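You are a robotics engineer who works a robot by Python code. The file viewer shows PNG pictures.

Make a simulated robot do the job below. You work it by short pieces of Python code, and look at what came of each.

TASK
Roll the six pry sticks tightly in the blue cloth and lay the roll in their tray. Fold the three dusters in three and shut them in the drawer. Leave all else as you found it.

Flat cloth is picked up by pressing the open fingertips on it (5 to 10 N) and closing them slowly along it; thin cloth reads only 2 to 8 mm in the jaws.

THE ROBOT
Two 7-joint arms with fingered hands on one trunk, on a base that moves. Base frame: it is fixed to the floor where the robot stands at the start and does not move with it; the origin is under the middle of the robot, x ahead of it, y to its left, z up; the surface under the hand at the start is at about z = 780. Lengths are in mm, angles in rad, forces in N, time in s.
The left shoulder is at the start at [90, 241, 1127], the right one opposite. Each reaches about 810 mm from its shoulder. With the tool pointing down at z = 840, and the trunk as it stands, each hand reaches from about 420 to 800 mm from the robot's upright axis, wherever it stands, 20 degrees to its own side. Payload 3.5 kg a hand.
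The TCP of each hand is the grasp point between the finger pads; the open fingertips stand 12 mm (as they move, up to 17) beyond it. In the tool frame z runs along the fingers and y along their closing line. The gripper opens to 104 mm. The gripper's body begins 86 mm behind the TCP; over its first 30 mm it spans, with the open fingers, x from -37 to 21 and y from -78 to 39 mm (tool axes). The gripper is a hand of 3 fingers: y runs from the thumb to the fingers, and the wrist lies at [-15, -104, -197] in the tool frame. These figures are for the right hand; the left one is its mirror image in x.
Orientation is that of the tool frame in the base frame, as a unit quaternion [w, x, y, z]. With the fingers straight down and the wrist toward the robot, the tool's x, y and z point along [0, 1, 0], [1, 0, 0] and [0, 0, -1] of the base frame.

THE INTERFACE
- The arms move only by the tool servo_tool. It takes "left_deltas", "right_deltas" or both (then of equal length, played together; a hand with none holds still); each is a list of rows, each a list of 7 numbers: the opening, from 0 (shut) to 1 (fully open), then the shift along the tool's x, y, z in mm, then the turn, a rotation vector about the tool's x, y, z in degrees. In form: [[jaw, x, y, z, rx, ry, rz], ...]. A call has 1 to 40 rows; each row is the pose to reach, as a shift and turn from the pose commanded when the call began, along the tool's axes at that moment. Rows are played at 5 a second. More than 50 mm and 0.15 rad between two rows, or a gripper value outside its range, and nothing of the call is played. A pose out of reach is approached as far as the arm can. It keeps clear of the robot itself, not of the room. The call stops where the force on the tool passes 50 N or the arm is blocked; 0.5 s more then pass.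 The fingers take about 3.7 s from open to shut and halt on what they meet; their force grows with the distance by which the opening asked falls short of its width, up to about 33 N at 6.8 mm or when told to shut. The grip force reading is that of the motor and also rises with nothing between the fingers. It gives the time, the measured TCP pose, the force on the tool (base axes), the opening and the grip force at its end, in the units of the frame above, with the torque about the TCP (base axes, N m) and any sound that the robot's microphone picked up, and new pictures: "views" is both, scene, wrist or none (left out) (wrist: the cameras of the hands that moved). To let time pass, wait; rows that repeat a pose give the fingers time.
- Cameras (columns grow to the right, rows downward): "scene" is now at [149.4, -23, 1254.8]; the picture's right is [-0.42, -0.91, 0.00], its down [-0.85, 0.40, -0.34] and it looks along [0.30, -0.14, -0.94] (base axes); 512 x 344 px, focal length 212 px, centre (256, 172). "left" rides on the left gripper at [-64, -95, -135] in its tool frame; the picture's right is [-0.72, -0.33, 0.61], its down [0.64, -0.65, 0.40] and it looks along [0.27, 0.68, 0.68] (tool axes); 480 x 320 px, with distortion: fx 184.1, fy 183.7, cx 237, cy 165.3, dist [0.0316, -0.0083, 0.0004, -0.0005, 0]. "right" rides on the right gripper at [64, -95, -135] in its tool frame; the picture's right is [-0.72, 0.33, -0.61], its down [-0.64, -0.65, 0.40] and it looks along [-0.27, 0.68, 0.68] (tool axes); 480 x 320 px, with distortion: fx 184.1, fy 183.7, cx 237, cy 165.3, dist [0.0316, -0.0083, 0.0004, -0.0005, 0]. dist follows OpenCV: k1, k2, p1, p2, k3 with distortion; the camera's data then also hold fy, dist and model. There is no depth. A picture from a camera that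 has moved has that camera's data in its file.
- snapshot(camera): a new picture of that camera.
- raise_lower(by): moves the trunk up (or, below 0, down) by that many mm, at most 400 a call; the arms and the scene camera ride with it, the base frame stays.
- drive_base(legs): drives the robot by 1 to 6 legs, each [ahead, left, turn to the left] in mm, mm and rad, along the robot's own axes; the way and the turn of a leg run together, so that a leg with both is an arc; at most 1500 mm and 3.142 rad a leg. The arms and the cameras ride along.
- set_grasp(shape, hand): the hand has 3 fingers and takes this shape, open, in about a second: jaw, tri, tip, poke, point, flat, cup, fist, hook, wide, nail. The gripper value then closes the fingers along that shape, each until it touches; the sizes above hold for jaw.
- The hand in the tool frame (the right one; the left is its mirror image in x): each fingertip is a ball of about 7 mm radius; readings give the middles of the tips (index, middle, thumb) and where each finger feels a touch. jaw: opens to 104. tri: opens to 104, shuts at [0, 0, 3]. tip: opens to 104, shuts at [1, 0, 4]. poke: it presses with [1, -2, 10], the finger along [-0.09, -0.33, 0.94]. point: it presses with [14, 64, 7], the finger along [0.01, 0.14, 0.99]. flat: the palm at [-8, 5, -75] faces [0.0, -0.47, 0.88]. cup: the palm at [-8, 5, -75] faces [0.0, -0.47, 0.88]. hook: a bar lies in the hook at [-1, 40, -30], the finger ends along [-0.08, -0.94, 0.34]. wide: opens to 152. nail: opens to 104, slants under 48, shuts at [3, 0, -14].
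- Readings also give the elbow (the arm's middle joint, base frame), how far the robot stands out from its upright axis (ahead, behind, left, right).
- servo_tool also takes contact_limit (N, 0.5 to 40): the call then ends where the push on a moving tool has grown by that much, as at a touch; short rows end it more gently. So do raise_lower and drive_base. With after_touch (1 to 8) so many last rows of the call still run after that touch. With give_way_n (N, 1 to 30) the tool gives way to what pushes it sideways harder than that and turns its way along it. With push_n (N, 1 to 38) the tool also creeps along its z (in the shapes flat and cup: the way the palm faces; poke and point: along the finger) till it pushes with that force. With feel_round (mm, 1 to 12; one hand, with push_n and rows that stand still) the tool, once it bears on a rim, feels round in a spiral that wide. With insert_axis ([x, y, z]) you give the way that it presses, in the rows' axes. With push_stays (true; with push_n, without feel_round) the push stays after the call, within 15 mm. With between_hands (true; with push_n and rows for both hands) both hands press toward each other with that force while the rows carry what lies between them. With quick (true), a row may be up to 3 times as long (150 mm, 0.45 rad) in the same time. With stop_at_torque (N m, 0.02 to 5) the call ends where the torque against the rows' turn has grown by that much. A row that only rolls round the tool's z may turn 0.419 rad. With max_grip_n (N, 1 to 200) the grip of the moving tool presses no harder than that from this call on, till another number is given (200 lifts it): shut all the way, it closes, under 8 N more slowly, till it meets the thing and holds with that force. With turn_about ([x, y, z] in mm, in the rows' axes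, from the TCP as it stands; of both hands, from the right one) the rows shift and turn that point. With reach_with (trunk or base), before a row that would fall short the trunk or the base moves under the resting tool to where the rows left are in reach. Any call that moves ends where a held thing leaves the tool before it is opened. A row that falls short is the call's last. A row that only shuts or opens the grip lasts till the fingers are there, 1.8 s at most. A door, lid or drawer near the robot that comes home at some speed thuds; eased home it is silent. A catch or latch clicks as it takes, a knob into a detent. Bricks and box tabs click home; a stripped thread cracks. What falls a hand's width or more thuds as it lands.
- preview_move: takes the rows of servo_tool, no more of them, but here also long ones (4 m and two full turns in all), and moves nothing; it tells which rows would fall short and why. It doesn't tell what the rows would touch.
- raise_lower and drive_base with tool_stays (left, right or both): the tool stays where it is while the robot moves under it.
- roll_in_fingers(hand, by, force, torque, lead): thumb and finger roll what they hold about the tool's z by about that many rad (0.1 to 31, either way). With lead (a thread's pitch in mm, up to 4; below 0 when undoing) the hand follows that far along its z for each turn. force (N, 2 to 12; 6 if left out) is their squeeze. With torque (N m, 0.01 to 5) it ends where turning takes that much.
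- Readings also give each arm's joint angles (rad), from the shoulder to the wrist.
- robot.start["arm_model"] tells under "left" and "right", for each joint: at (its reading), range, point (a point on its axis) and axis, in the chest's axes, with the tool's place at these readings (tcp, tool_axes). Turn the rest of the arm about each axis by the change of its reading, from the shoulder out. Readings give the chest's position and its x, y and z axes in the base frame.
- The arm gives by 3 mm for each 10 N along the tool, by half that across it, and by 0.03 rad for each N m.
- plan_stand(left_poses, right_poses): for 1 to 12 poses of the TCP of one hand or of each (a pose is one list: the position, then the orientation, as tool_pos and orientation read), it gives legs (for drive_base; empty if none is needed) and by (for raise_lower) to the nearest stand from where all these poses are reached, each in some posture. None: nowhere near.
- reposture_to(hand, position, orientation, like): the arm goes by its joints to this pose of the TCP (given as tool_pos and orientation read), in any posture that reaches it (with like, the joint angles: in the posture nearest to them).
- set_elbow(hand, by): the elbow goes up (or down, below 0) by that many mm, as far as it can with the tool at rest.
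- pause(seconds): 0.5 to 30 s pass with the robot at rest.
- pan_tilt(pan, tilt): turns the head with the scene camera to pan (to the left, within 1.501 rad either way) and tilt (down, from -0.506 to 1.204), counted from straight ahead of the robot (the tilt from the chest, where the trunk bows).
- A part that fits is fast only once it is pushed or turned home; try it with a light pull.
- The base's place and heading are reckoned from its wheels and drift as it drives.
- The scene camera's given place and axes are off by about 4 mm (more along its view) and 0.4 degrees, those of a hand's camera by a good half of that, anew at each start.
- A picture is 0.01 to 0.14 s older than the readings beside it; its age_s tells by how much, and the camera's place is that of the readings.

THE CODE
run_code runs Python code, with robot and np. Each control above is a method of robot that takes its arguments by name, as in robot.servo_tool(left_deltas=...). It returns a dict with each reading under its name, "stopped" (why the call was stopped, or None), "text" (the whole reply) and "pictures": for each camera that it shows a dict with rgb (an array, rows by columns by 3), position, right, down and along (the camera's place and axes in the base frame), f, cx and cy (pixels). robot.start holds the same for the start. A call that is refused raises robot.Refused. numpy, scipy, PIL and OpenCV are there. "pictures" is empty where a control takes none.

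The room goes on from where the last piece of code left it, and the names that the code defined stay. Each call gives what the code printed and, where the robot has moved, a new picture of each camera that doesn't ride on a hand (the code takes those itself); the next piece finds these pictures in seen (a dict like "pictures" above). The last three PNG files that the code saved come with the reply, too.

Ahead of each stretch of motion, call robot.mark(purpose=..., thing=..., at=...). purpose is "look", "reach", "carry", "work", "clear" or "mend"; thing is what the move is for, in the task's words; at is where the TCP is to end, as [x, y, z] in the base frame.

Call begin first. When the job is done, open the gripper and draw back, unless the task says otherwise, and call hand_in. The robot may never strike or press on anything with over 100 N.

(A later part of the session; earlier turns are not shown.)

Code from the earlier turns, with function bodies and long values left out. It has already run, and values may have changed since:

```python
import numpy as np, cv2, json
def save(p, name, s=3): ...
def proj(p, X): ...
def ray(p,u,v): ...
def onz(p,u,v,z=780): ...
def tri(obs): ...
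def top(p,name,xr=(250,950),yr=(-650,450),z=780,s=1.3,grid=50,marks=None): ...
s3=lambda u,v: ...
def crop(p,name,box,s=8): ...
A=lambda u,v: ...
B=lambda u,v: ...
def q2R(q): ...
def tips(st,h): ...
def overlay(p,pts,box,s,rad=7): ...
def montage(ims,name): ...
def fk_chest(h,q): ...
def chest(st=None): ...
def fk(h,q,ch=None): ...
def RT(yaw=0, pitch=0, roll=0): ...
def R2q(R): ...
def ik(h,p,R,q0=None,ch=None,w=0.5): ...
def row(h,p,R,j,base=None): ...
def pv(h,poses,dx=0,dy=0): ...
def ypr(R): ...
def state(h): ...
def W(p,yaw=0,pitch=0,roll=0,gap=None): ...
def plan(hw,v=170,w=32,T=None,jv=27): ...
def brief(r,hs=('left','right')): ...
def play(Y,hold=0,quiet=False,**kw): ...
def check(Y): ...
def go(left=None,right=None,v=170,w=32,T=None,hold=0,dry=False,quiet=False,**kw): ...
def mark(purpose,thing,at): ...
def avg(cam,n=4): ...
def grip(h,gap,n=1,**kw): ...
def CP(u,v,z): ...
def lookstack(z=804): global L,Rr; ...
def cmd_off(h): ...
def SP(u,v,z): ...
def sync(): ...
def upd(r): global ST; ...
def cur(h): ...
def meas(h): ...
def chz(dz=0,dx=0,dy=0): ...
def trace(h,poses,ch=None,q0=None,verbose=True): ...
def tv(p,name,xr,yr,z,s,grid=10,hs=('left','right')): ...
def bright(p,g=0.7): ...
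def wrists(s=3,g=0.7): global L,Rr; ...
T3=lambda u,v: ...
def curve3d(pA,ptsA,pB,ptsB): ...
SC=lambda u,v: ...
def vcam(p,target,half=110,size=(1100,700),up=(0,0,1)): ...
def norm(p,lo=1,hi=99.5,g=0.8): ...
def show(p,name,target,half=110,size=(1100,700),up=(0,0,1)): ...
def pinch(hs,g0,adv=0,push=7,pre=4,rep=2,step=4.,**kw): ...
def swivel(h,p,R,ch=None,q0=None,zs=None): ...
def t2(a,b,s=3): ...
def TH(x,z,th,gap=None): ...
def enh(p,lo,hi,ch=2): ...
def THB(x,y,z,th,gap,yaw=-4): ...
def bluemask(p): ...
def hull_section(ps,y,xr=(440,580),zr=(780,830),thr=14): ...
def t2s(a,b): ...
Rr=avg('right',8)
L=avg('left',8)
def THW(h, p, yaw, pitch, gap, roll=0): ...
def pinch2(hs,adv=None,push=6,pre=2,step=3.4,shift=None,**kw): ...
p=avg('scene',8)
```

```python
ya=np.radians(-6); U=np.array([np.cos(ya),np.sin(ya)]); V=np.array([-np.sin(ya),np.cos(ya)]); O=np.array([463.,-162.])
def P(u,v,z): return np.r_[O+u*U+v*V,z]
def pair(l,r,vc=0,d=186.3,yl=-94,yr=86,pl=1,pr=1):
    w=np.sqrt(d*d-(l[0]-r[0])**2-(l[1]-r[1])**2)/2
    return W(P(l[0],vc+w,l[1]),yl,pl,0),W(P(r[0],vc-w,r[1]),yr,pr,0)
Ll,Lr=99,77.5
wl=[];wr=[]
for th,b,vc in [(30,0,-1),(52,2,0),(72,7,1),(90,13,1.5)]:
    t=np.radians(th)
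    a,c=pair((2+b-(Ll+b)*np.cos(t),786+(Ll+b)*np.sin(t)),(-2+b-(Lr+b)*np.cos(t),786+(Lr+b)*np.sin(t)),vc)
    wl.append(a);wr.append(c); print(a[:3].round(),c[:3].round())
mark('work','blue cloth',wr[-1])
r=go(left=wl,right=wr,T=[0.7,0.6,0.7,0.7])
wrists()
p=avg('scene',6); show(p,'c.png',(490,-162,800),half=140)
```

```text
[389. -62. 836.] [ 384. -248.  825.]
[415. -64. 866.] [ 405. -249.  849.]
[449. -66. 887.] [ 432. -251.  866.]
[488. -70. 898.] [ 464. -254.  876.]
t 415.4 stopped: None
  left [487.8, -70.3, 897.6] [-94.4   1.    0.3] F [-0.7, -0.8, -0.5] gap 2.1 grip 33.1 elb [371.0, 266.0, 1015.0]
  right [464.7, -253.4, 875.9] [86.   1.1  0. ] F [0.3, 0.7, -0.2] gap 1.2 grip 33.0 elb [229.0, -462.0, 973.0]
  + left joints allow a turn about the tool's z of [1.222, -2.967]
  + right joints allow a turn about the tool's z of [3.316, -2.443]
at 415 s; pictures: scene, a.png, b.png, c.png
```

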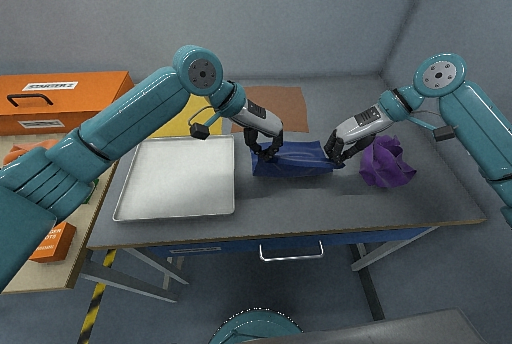

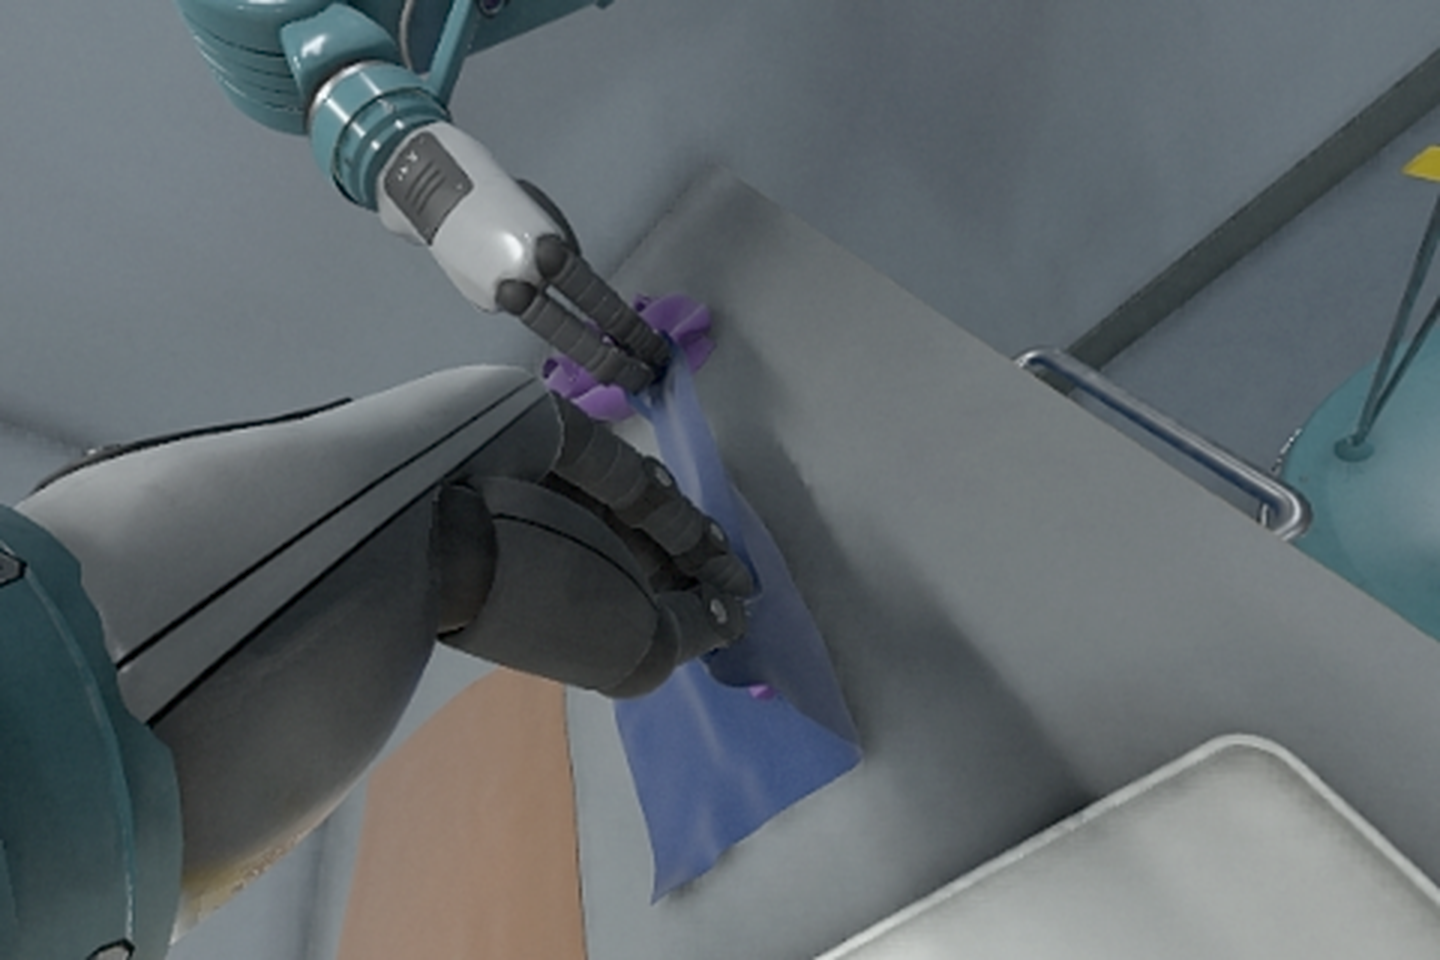

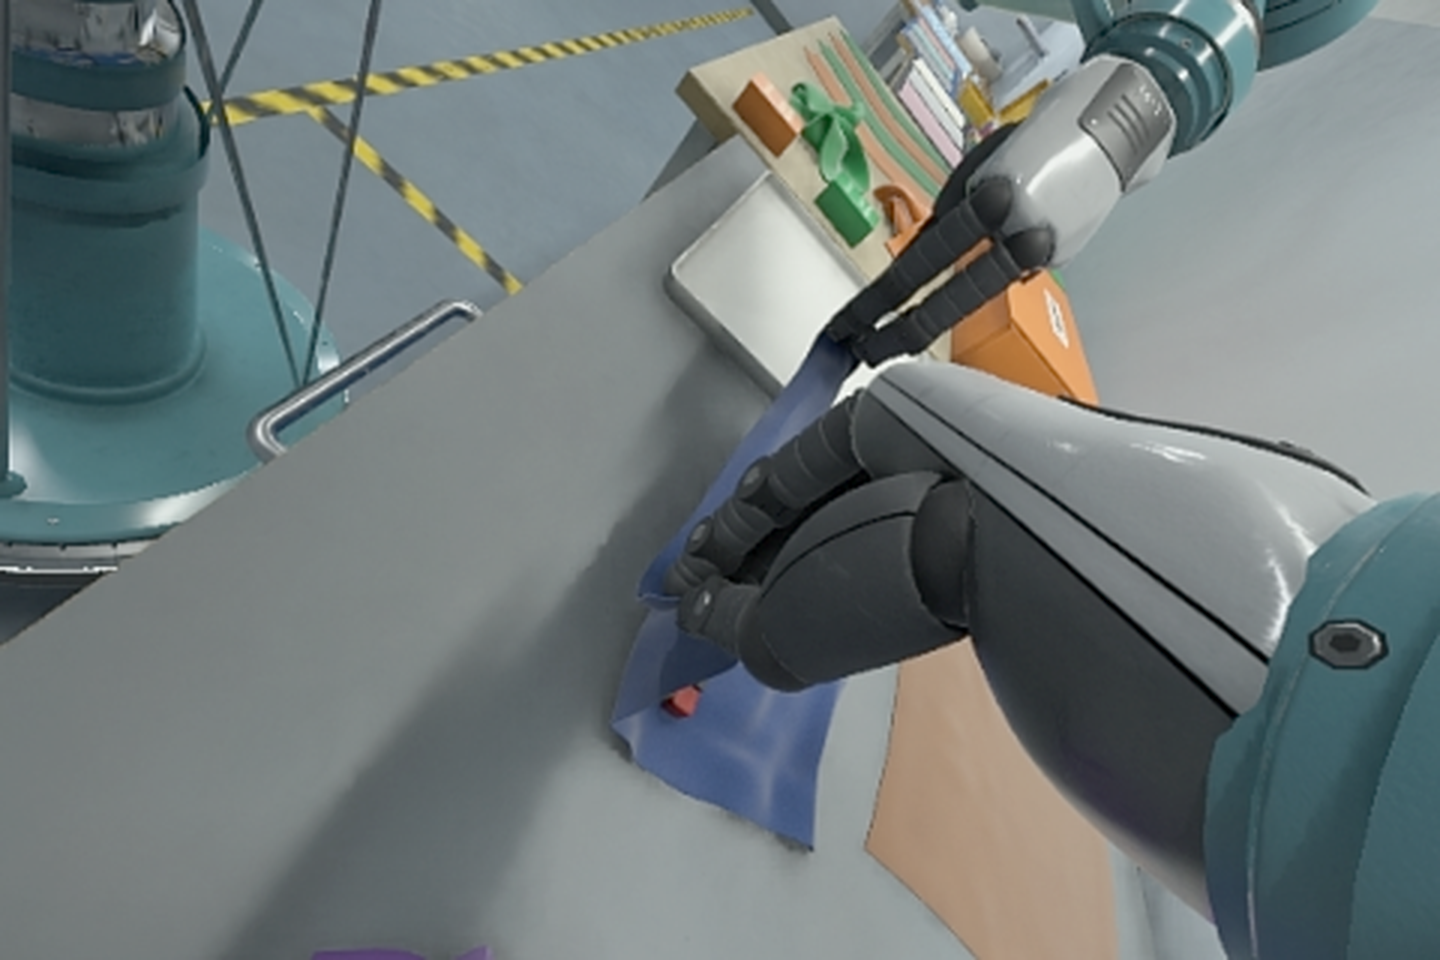

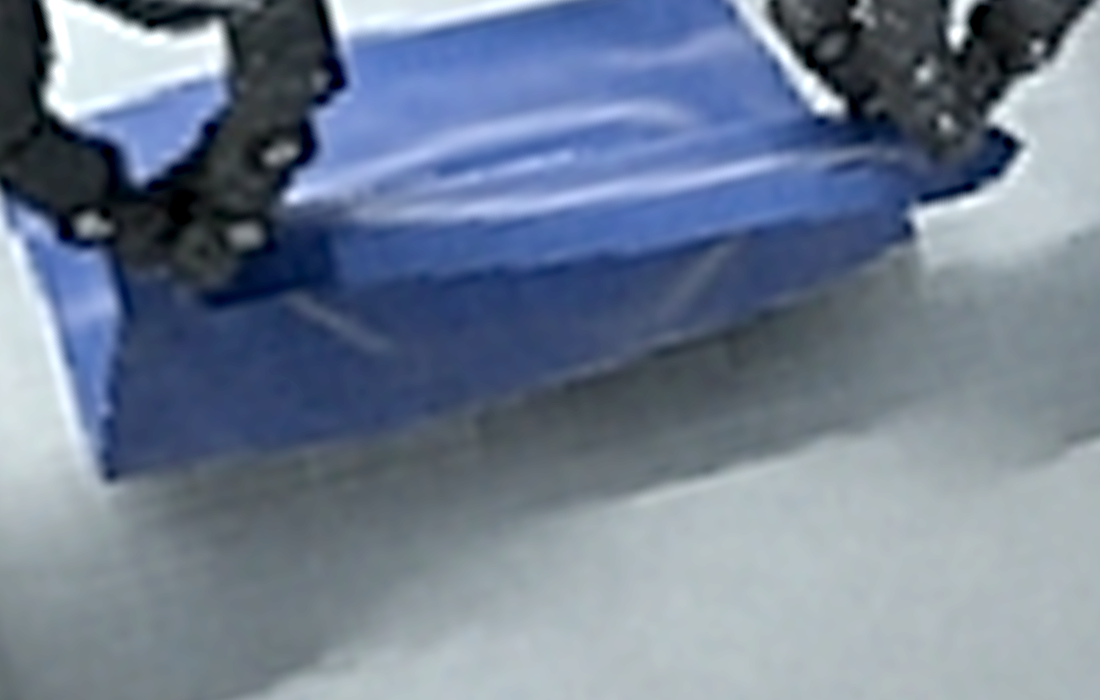

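```python
for nm,a in [('purple end',(762,690)),('crease left',(860,762))]:
    print(nm,[onz(L,(a[0]+.5)/3-.5,(a[1]+.5)/3-.5,z).round(1) for z in (784,792,802)])
for nm,a in [('red end',(680,705)),('crease right',(615,725)),('far right corner',(812,850))]:
    print(nm,[onz(Rr,(a[0]+.5)/3-.5,(a[1]+.5)/3-.5,z).round(1) for z in (784,792,802)])
print('far left corner',onz(L,653/3,905/3,785))
top(p,'c.png',xr=(420,680),yr=(-320,-10),z=785,s=3.5,grid=20)
for yw in (-110,-120,-130):
    print(yw); trace('left',[W(P(30,88,880),yw,1),W(P(70,88,830),yw,1),W(P(75,88,800),yw,1)])
for yw in (100,110,120):
    print(yw); trace('right',[W(P(30,-88,870),yw,1),W(P(70,-88,830),yw,1),W(P(75,-88,800),yw,1)])
show(Rr,'b.png',(480,-240,800),half=70); show(L,'a.png',(510,-80,800),half=70)
```

```text
purple end [array([ 543.3, -102.3,  784. ]), array([539.6, -98. , 792. ]), array([535. , -92.5, 802. ])]
crease left [array([517.8, -47.5, 784. ]), array([514.9, -44.9, 792. ]), array([511.4, -41.7, 802. ])]
red end [array([ 524.6, -240.5,  784. ]), array([ 519.9, -244.3,  792. ]), array([ 514.1, -249. ,  802. ])]
crease right [array([ 496.9, -263.4,  784. ]), array([ 493.2, -266.4,  792. ]), array([ 488.6, -270.1,  802. ])]
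far right corner [array([ 621.3, -266.9,  784. ]), array([ 613.2, -269.8,  792. ]), array([ 603.1, -273.3,  802. ])]
far left corner [646.24151787 -54.08962716 785.        ]
-110
   l [ 502  -78  880 -110    1    0] err 0.0 margin 0.44 j2 elb [ 375.  228. 1022.] q4 1.17 q6 -1.42
   l [ 542  -82  830 -110    1    0] err 0.0 margin 0.30 j2 elb [ 372.  186. 1027.] q4 0.76 q6 -1.38
   l [ 547  -82  800 -110    1    0] err 0.0 margin 0.25 j2 elb [ 367.  169. 1024.] q4 0.61 q6 -1.34
-120
   l [ 502  -78  880 -120    1    0] err 0.0 margin 0.37 j2 elb [ 376.  207. 1032.] q4 1.02 q6 -1.53
   l [ 542  -82  830 -120    1    0] err 0.0 margin 0.16 j2 elb [ 369.  145. 1053.] q4 0.44 q6 -1.49
   l [ 547  -82  800 -120    1    0] err 5.0 margin 0.07 j2 elb [ 360.  119. 1059.] q4 0.20 q6 -1.44
-130
   l [ 502  -78  880 -130    1    0] err 0.0 margin 0.29 j2 elb [ 376.  182. 1045.] q4 0.85 q6 -1.63
   l [ 542  -82  830 -130    1    0] err 10.8 margin 0.06 j2 elb [ 361.  114. 1075.] q4 0.20 q6 -1.56
   l [ 547  -82  800 -130    1    0] err 19.1 margin 0.07 j2 elb [ 359.  116. 1061.] q4 0.20 q6 -1.50
100
   r [ 484 -253  870  100    1    0] err 0.0 margin 0.27 j6 elb [ 265. -438.  976.] q4 1.60 q6 -1.74
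   r [ 523 -257  830  100    1    0] err 0.0 margin 0.30 j6 elb [ 287. -414.  974.] q4 1.33 q6 -1.71
   r [ 528 -257  800  100    1    0] err 0.0 margin 0.34 j6 elb [ 287. -406.  966.] q4 1.25 q6 -1.67
110
   r [ 484 -253  870  110    1    0] err 0.0 margin 0.17 j6 elb [ 280. -427.  980.] q4 1.51 q6 -1.84
   r [ 523 -257  830  110    1    0] err 0.0 margin 0.20 j6 elb [ 302. -401.  981.] q4 1.23 q6 -1.81
   r [ 528 -257  800  110    1    0] err 0.0 margin 0.24 j6 elb [ 303. -394.  974.] q4 1.15 q6 -1.76
120
   r [ 484 -253  870  120    1    0] err 0.0 margin 0.07 j6 elb [ 294. -415.  984.] q4 1.44 q6 -1.94
   r [ 523 -257  830  120    1    0] err 0.0 margin 0.11 j6 elb [ 317. -389.  989.] q4 1.14 q6 -1.90
   r [ 528 -257  800  120    1    0] err 0.0 margin 0.16 j6 elb [ 318. -380.  983.] q4 1.04 q6 -1.85
at 415 s; pictures: c.png, b.png, a.png
```

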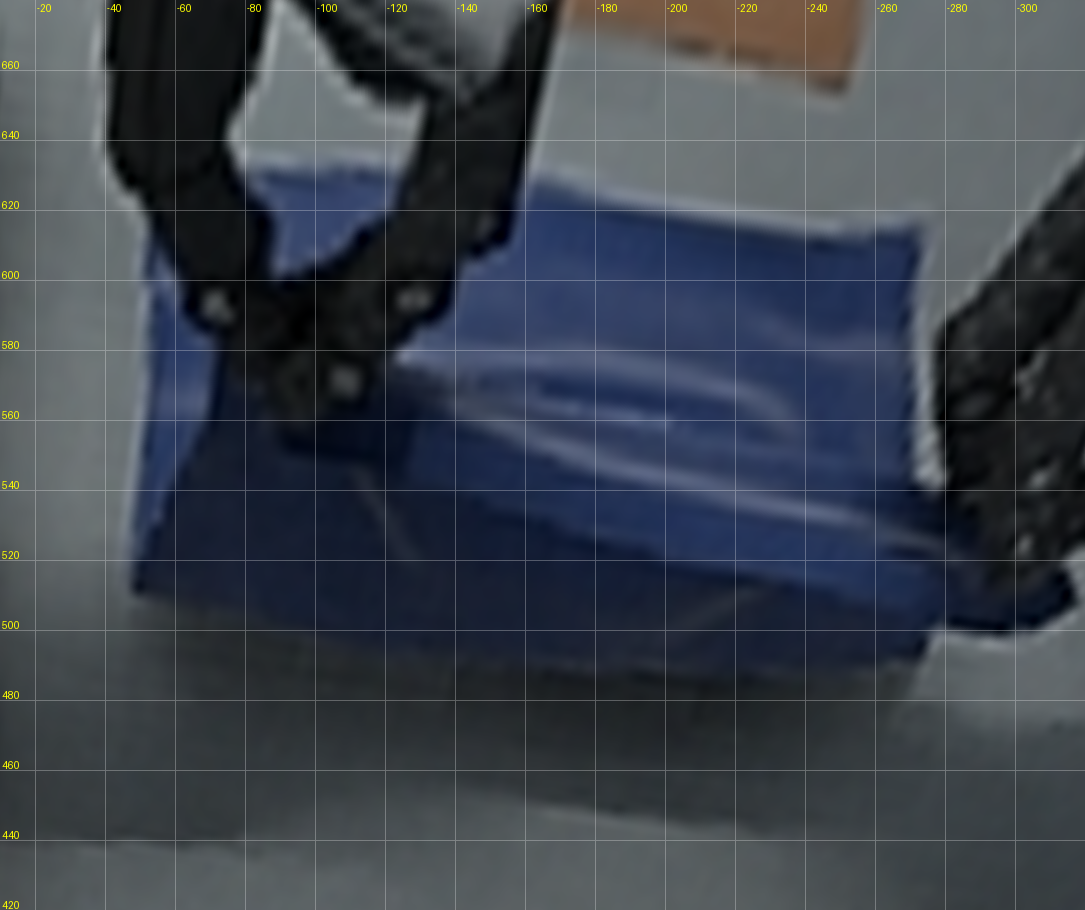

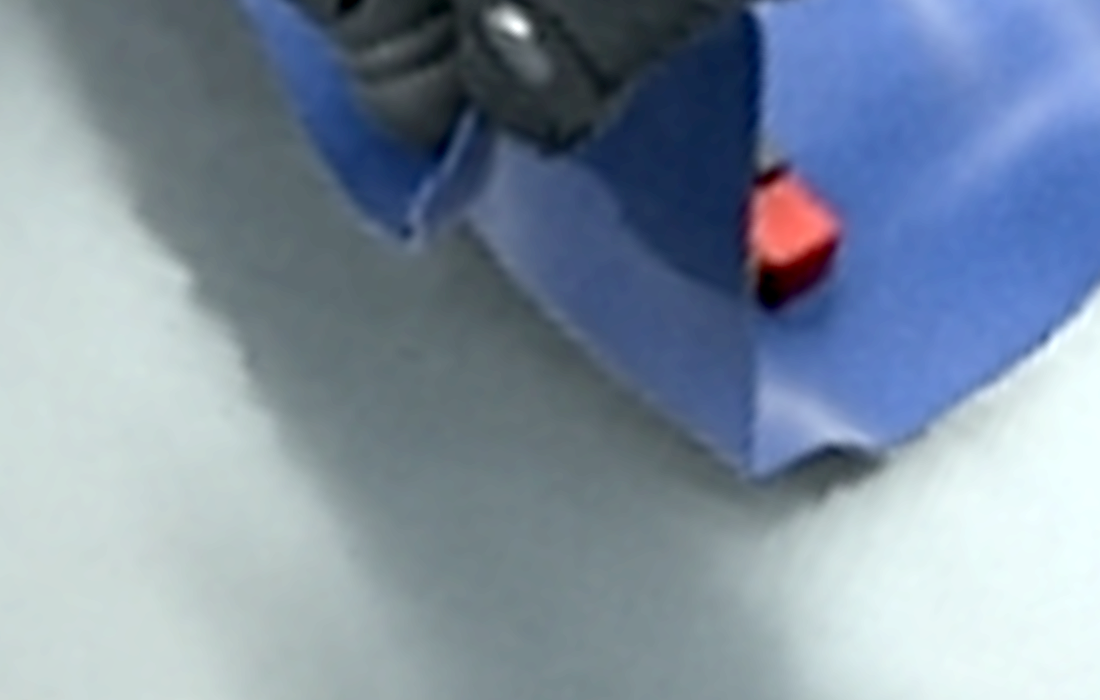

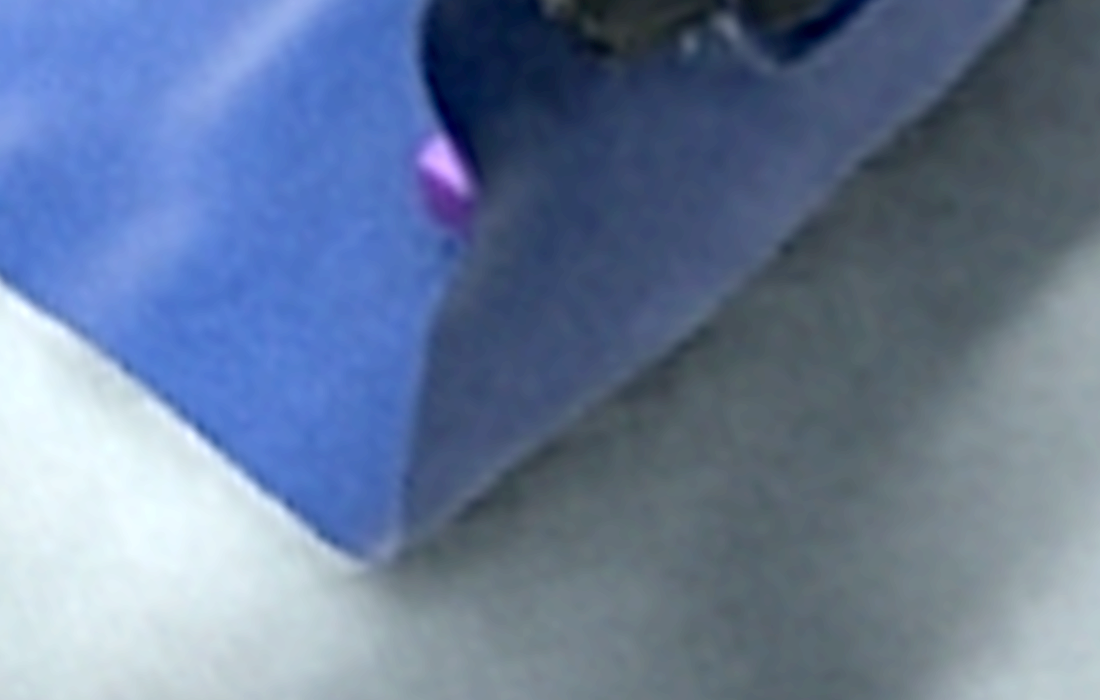

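```python
wl=[];wr=[]
for th,b,vc in [(72,6,1),(52,0,0),(30,-2,-1)]:
    t=np.radians(th)
    a,c=pair((2+b-(Ll+b)*np.cos(t),786+(Ll+b)*np.sin(t)),(-2+b-(Lr+b)*np.cos(t),786+(Lr+b)*np.sin(t)),vc)
    wl.append(a);wr.append(c)
wl.append(W((381,-61.5,800),-93,1,0)); wr.append(W((379,-247.5,800),87,1,0))
mark('work','blue cloth',wr[-1])
r=go(left=wl,right=wr,T=[0.6,0.6,0.5,0.7])
wrists()
p=avg('scene',8); top(p,'c.png',xr=(340,700),yr=(-340,0),z=785,s=3,grid=20)
show(L,'a.png',(500,-95,793),half=50)
show(Rr,'b.png',(490,-240,793),half=50)
```

```text
t 418.1 stopped: None
  left [381.3, -61.9, 800.0] [-92.7   1.   -0.1] F [-0.3, -0.7, 0.1] gap 2.1 grip 32.9 elb [325.0, 310.0, 948.0]
  right [378.9, -247.9, 800.6] [87.1  0.9 -0.1] F [0.2, 0.1, 0.2] gap 1.2 grip 33.0 elb [145.0, -491.0, 965.0]
  + left joints allow a turn about the tool's z of [2.967, -1.745]
  + right joints allow a turn about the tool's z of [1.222, -2.967]
at 418 s; pictures: scene, c.png, a.png, b.png
```

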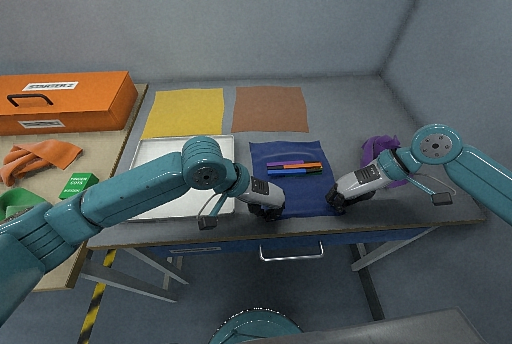

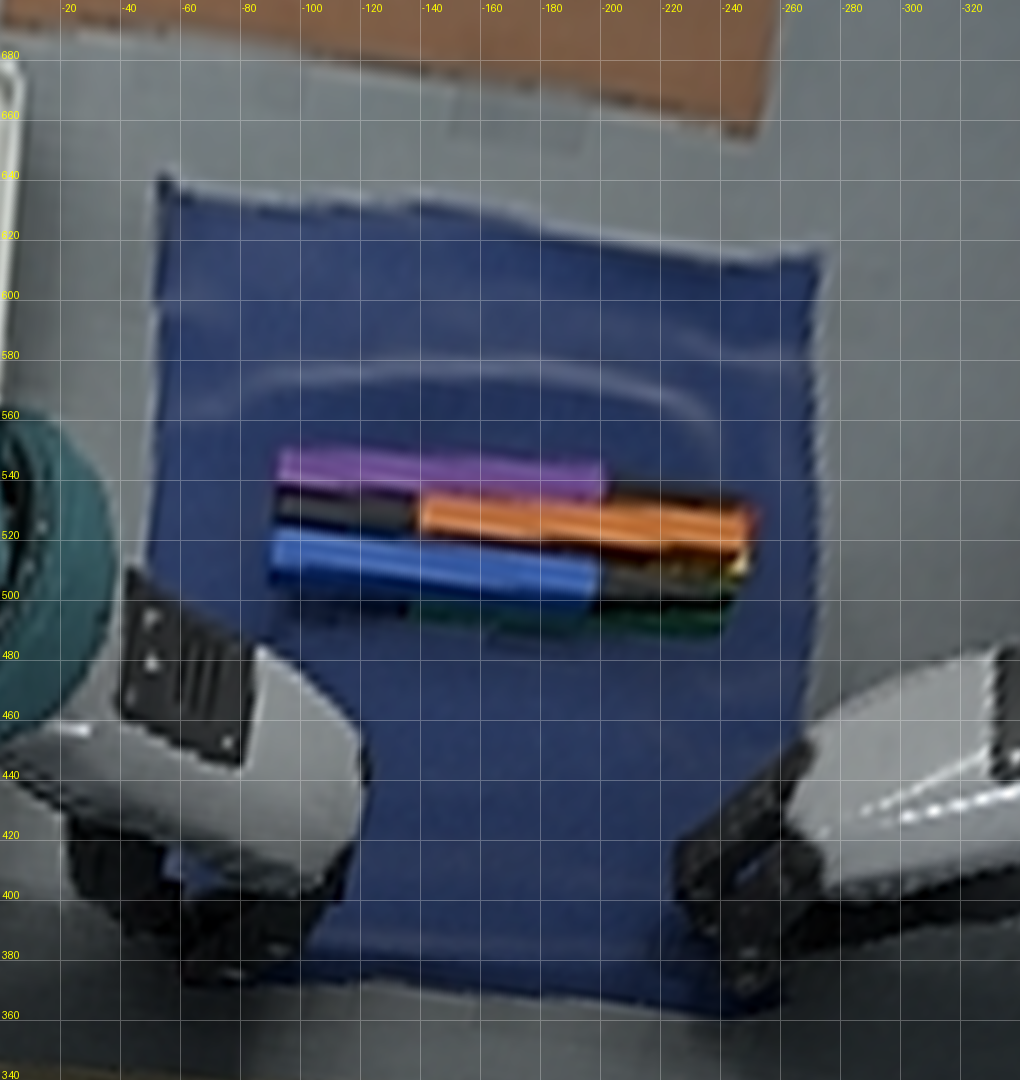

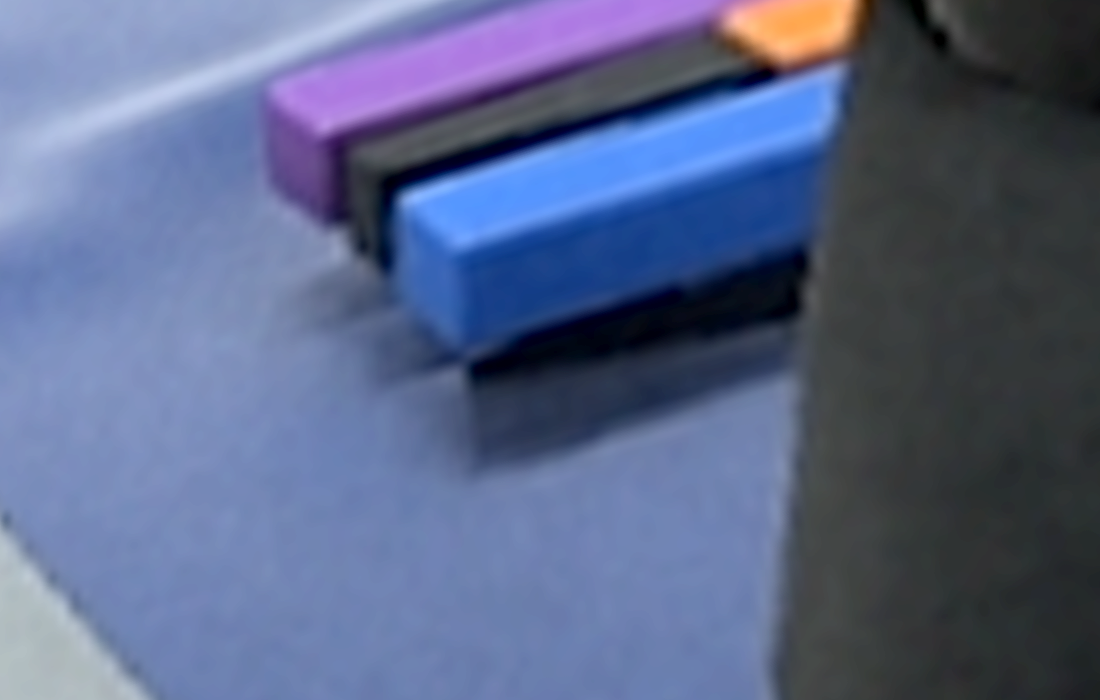

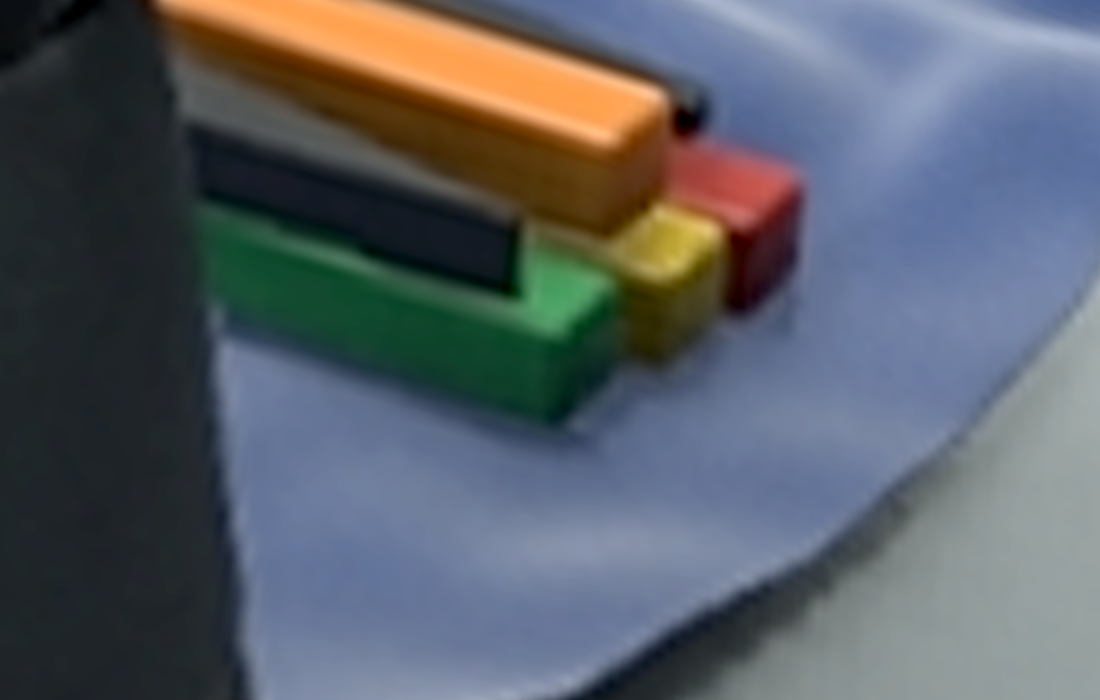

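```python
mark('reach','blue cloth',(593,-270,812))
r=go(left=[W((381,-61,802),-93,1,0,gap=16),W((390,-58,825),-92,1,0,gap=28),W((500,-50,850),-86,1,0,gap=42),W((600,-50,830),-80,1,0,gap=42),W((614,-51,812),-80,1,0,gap=42)],
     right=[W((379,-248,802),87,1,0,gap=16),W((388,-251,825),86,1,0,gap=28),W((485,-266,850),81,1,0,gap=42),W((578,-270,830),76,1,0,gap=42),W((592,-270,812),76,1,0,gap=42)],T=[0.7,0.5,0.8,0.8,0.5])
wrists()
tv(L,'a.png',(540,680),(-160,20),784,6)
tv(Rr,'b.png',(520,660),(-340,-160),784,6)
p=avg('scene',8); top(p,'c.png',xr=(340,700),yr=(-340,0),z=785,s=3,grid=20)
```

```text
t 422.0 stopped: None
  left [613.9, -51.2, 812.7] [-80.1   1.2   0.1] F [-0.6, -0.5, 0.1] gap 41.4 grip 0.1 elb [372.0, 205.0, 1021.1]
  right [592.1, -269.7, 811.0] [76.   1.1  0.1] F [0.0, -0.1, 0.1] gap 39.9 grip 0.1 elb [303.0, -396.0, 977.0]
  + left joints allow a turn about the tool's z of [0.175, -2.094]
  + right joints allow a turn about the tool's z of [3.665, -0.524]
at 422 s; pictures: scene, a.png, b.png, c.png
```

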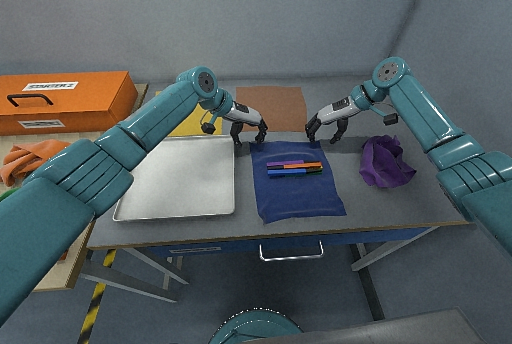

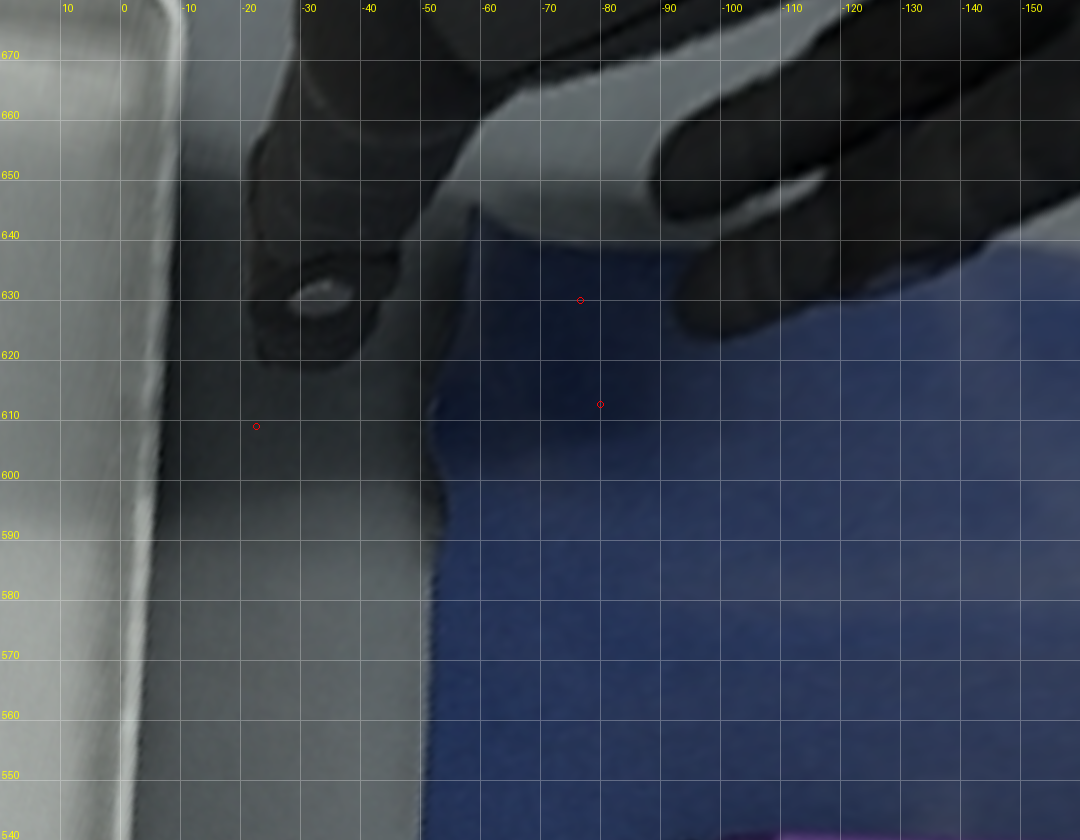

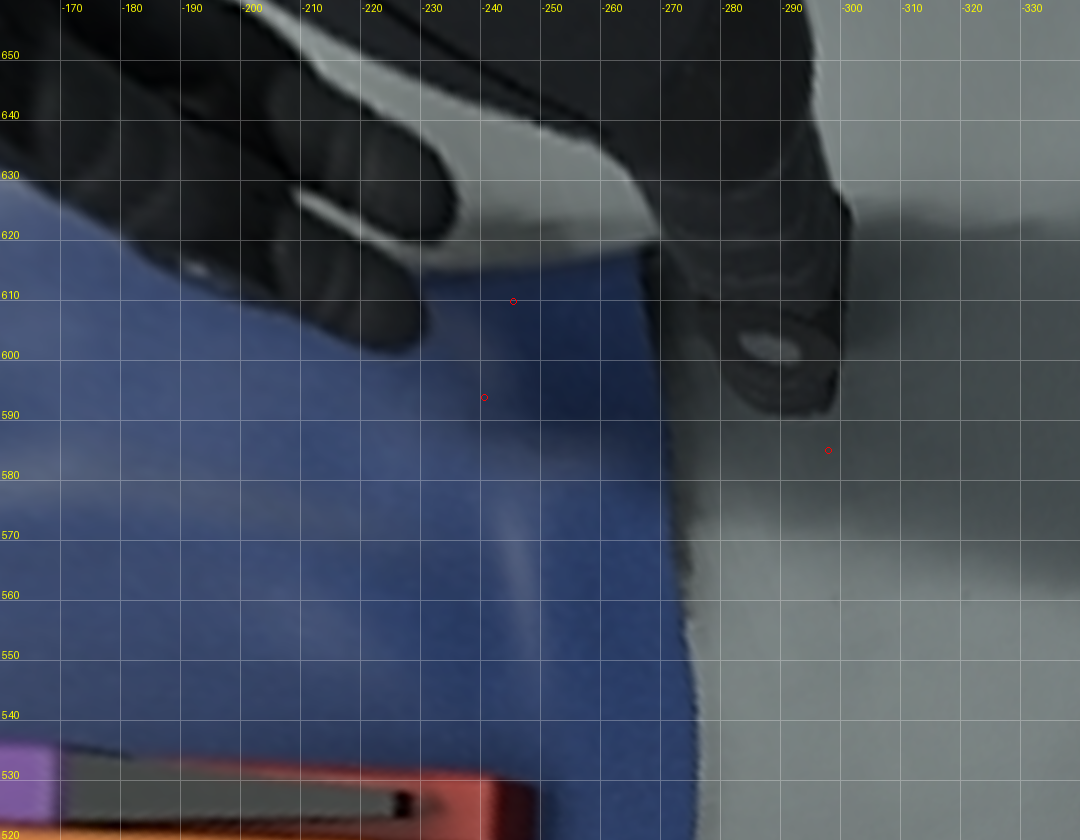

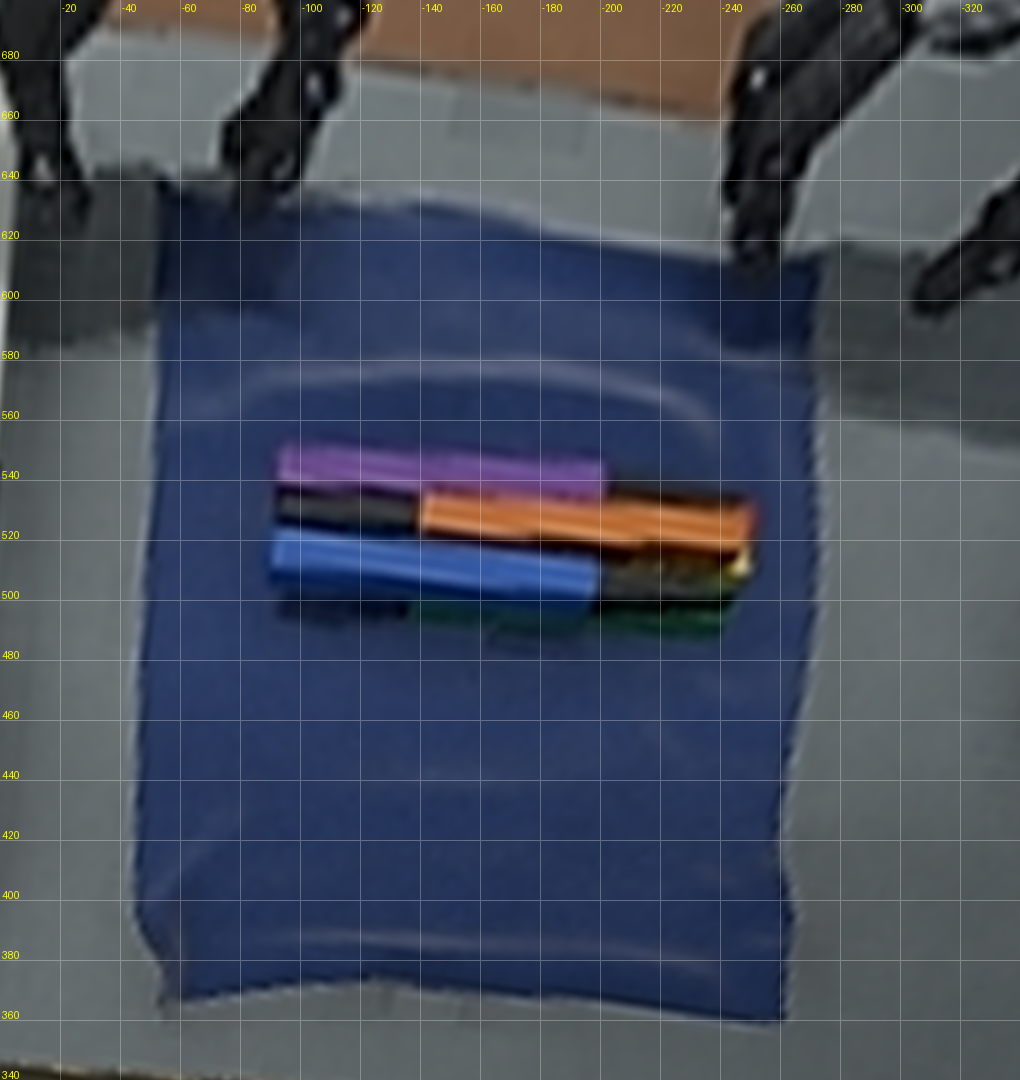

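```python
mark('work','blue cloth',(596,-254,791))
r=go(left=[W((616.5,-54.5,795),-80,1,0,gap=34)],right=[W((592.5,-267,795),76,1,0,gap=34)],T=[0.7])
r=pinch2(['left','right'],adv={'left':12,'right':12},push=6,pre=3)
wrists()
```

```text
t 423.3 stopped: None
  left [616.6, -54.4, 794.6] [-79.8   0.8   0. ] F [-0.2, 0.1, 0.3] gap 34.2 grip 0.1 elb [373.0, 194.0, 1029.0]
  right [592.7, -267.4, 794.8] [76.   1.   0.1] F [1.0, -0.2, 0.8] gap 33.6 grip 0.0 elb [303.0, -391.0, 972.0]
  + left joints allow a turn about the tool's z of [0.0, -2.094]
  + right joints allow a turn about the tool's z of [3.665, -0.524]
t 427.0 stopped: None
  left [618.4, -67.0, 790.9] [-79.8   1.1   0.3] F [-0.2, -0.4, 7.2] gap 2.4 grip 32.8 elb [370.0, 168.0, 1036.0]
  right [595.7, -255.6, 793.0] [76.1  1.1 -0.1] F [-0.6, -2.4, 6.1] gap 0.0 grip 32.8 elb [306.0, -385.0, 970.0]
  + left_mean force [-0.77, -0.14, 6.24]
  + right_mean force [-0.54, -1.07, 8.47]
  + left joints allow a turn about the tool's z of [0.0, -1.92]
  + right joints allow a turn about the tool's z of [3.491, -0.524]
at 427 s; pictures: scene, a.png, b.png
```

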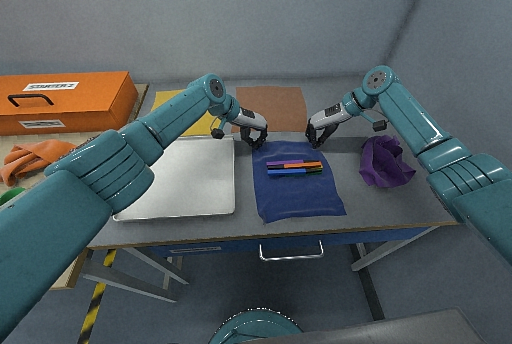

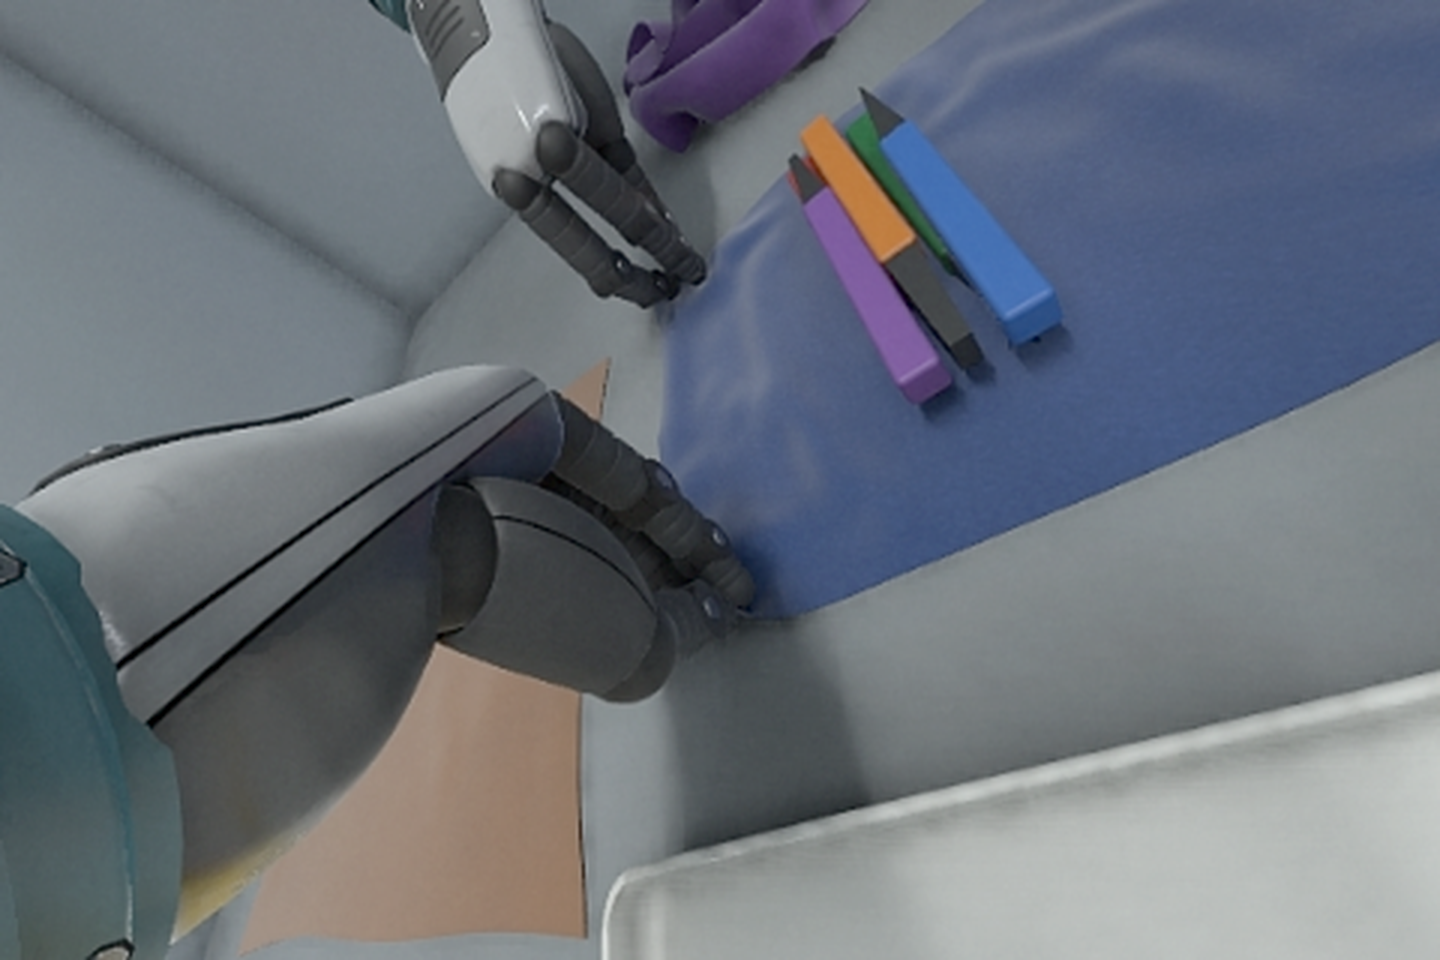

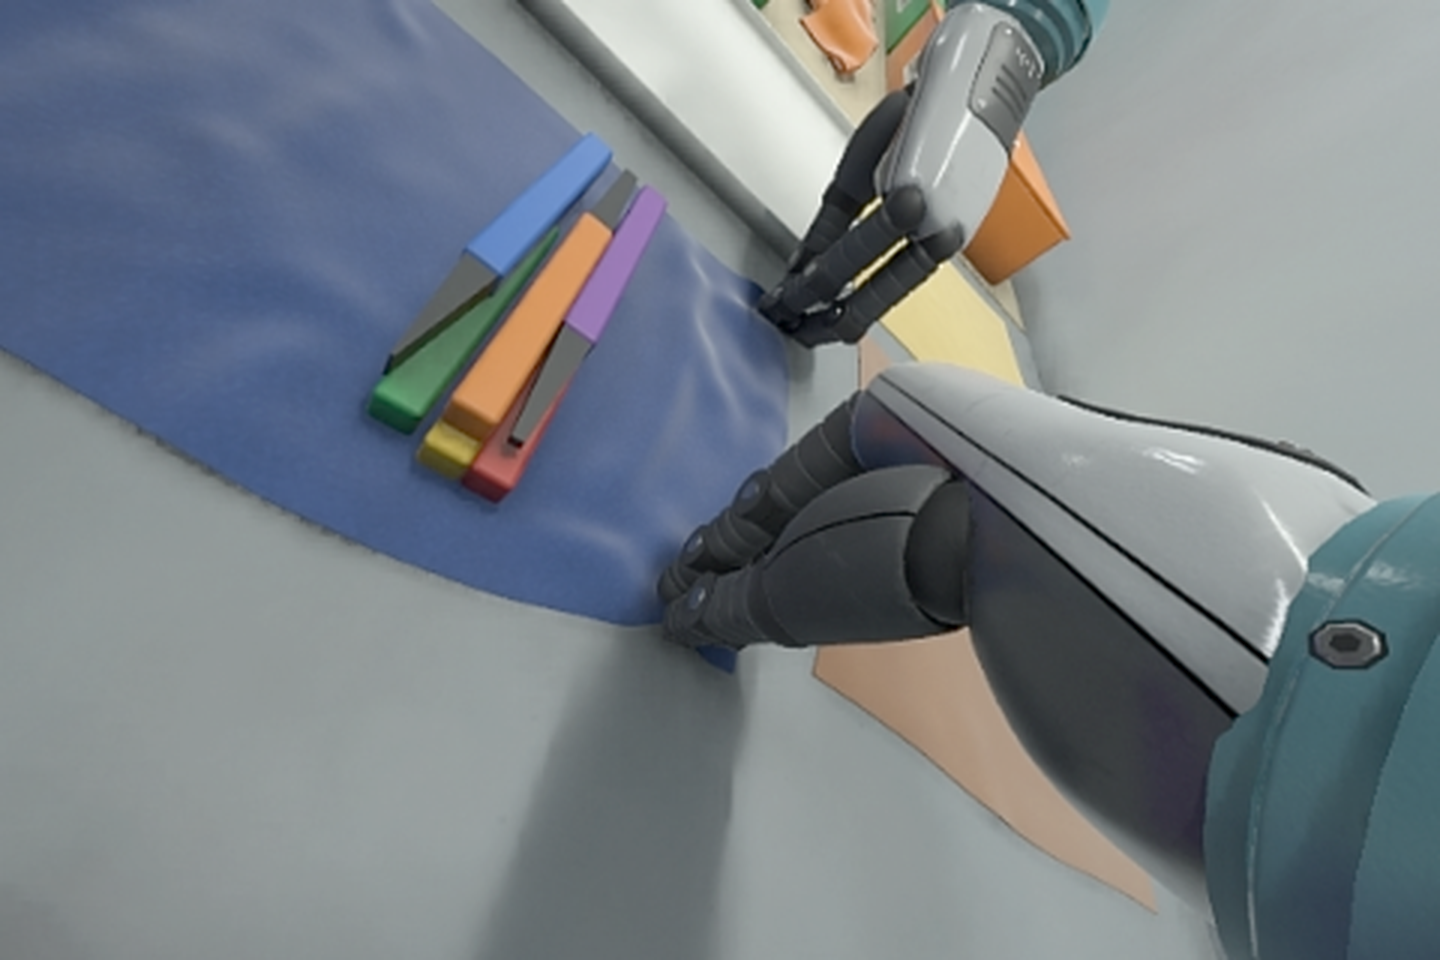

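```python
mark('work','blue cloth',(595,-256,802))
r=go(left=[W((618,-67,796),-80,1,0)],right=[W((595,-255.5,802),76,1,0)],T=[0.5],hold=1)
wrists()
show(Rr,'a.png',(598,-258,790),half=50)
tv(Rr,'c.png',(520,660),(-340,-160),784,6)
```

```text
t 428.4 stopped: None
  left [618.5, -67.4, 796.2] [-79.8   0.7  -0.3] F [-0.4, -0.3, -0.4] gap 2.1 grip 33.0 elb [373.0, 171.0, 1042.0]
  right [594.7, -255.6, 802.5] [76.   1.2  0. ] F [0.4, 0.2, -0.6] gap 0.0 grip 9.4 elb [306.0, -388.0, 972.0]
  + left joints allow a turn about the tool's z of [0.0, -1.92]
  + right joints allow a turn about the tool's z of [3.665, -0.524]
at 428 s; pictures: scene, b.png, a.png, c.png
```

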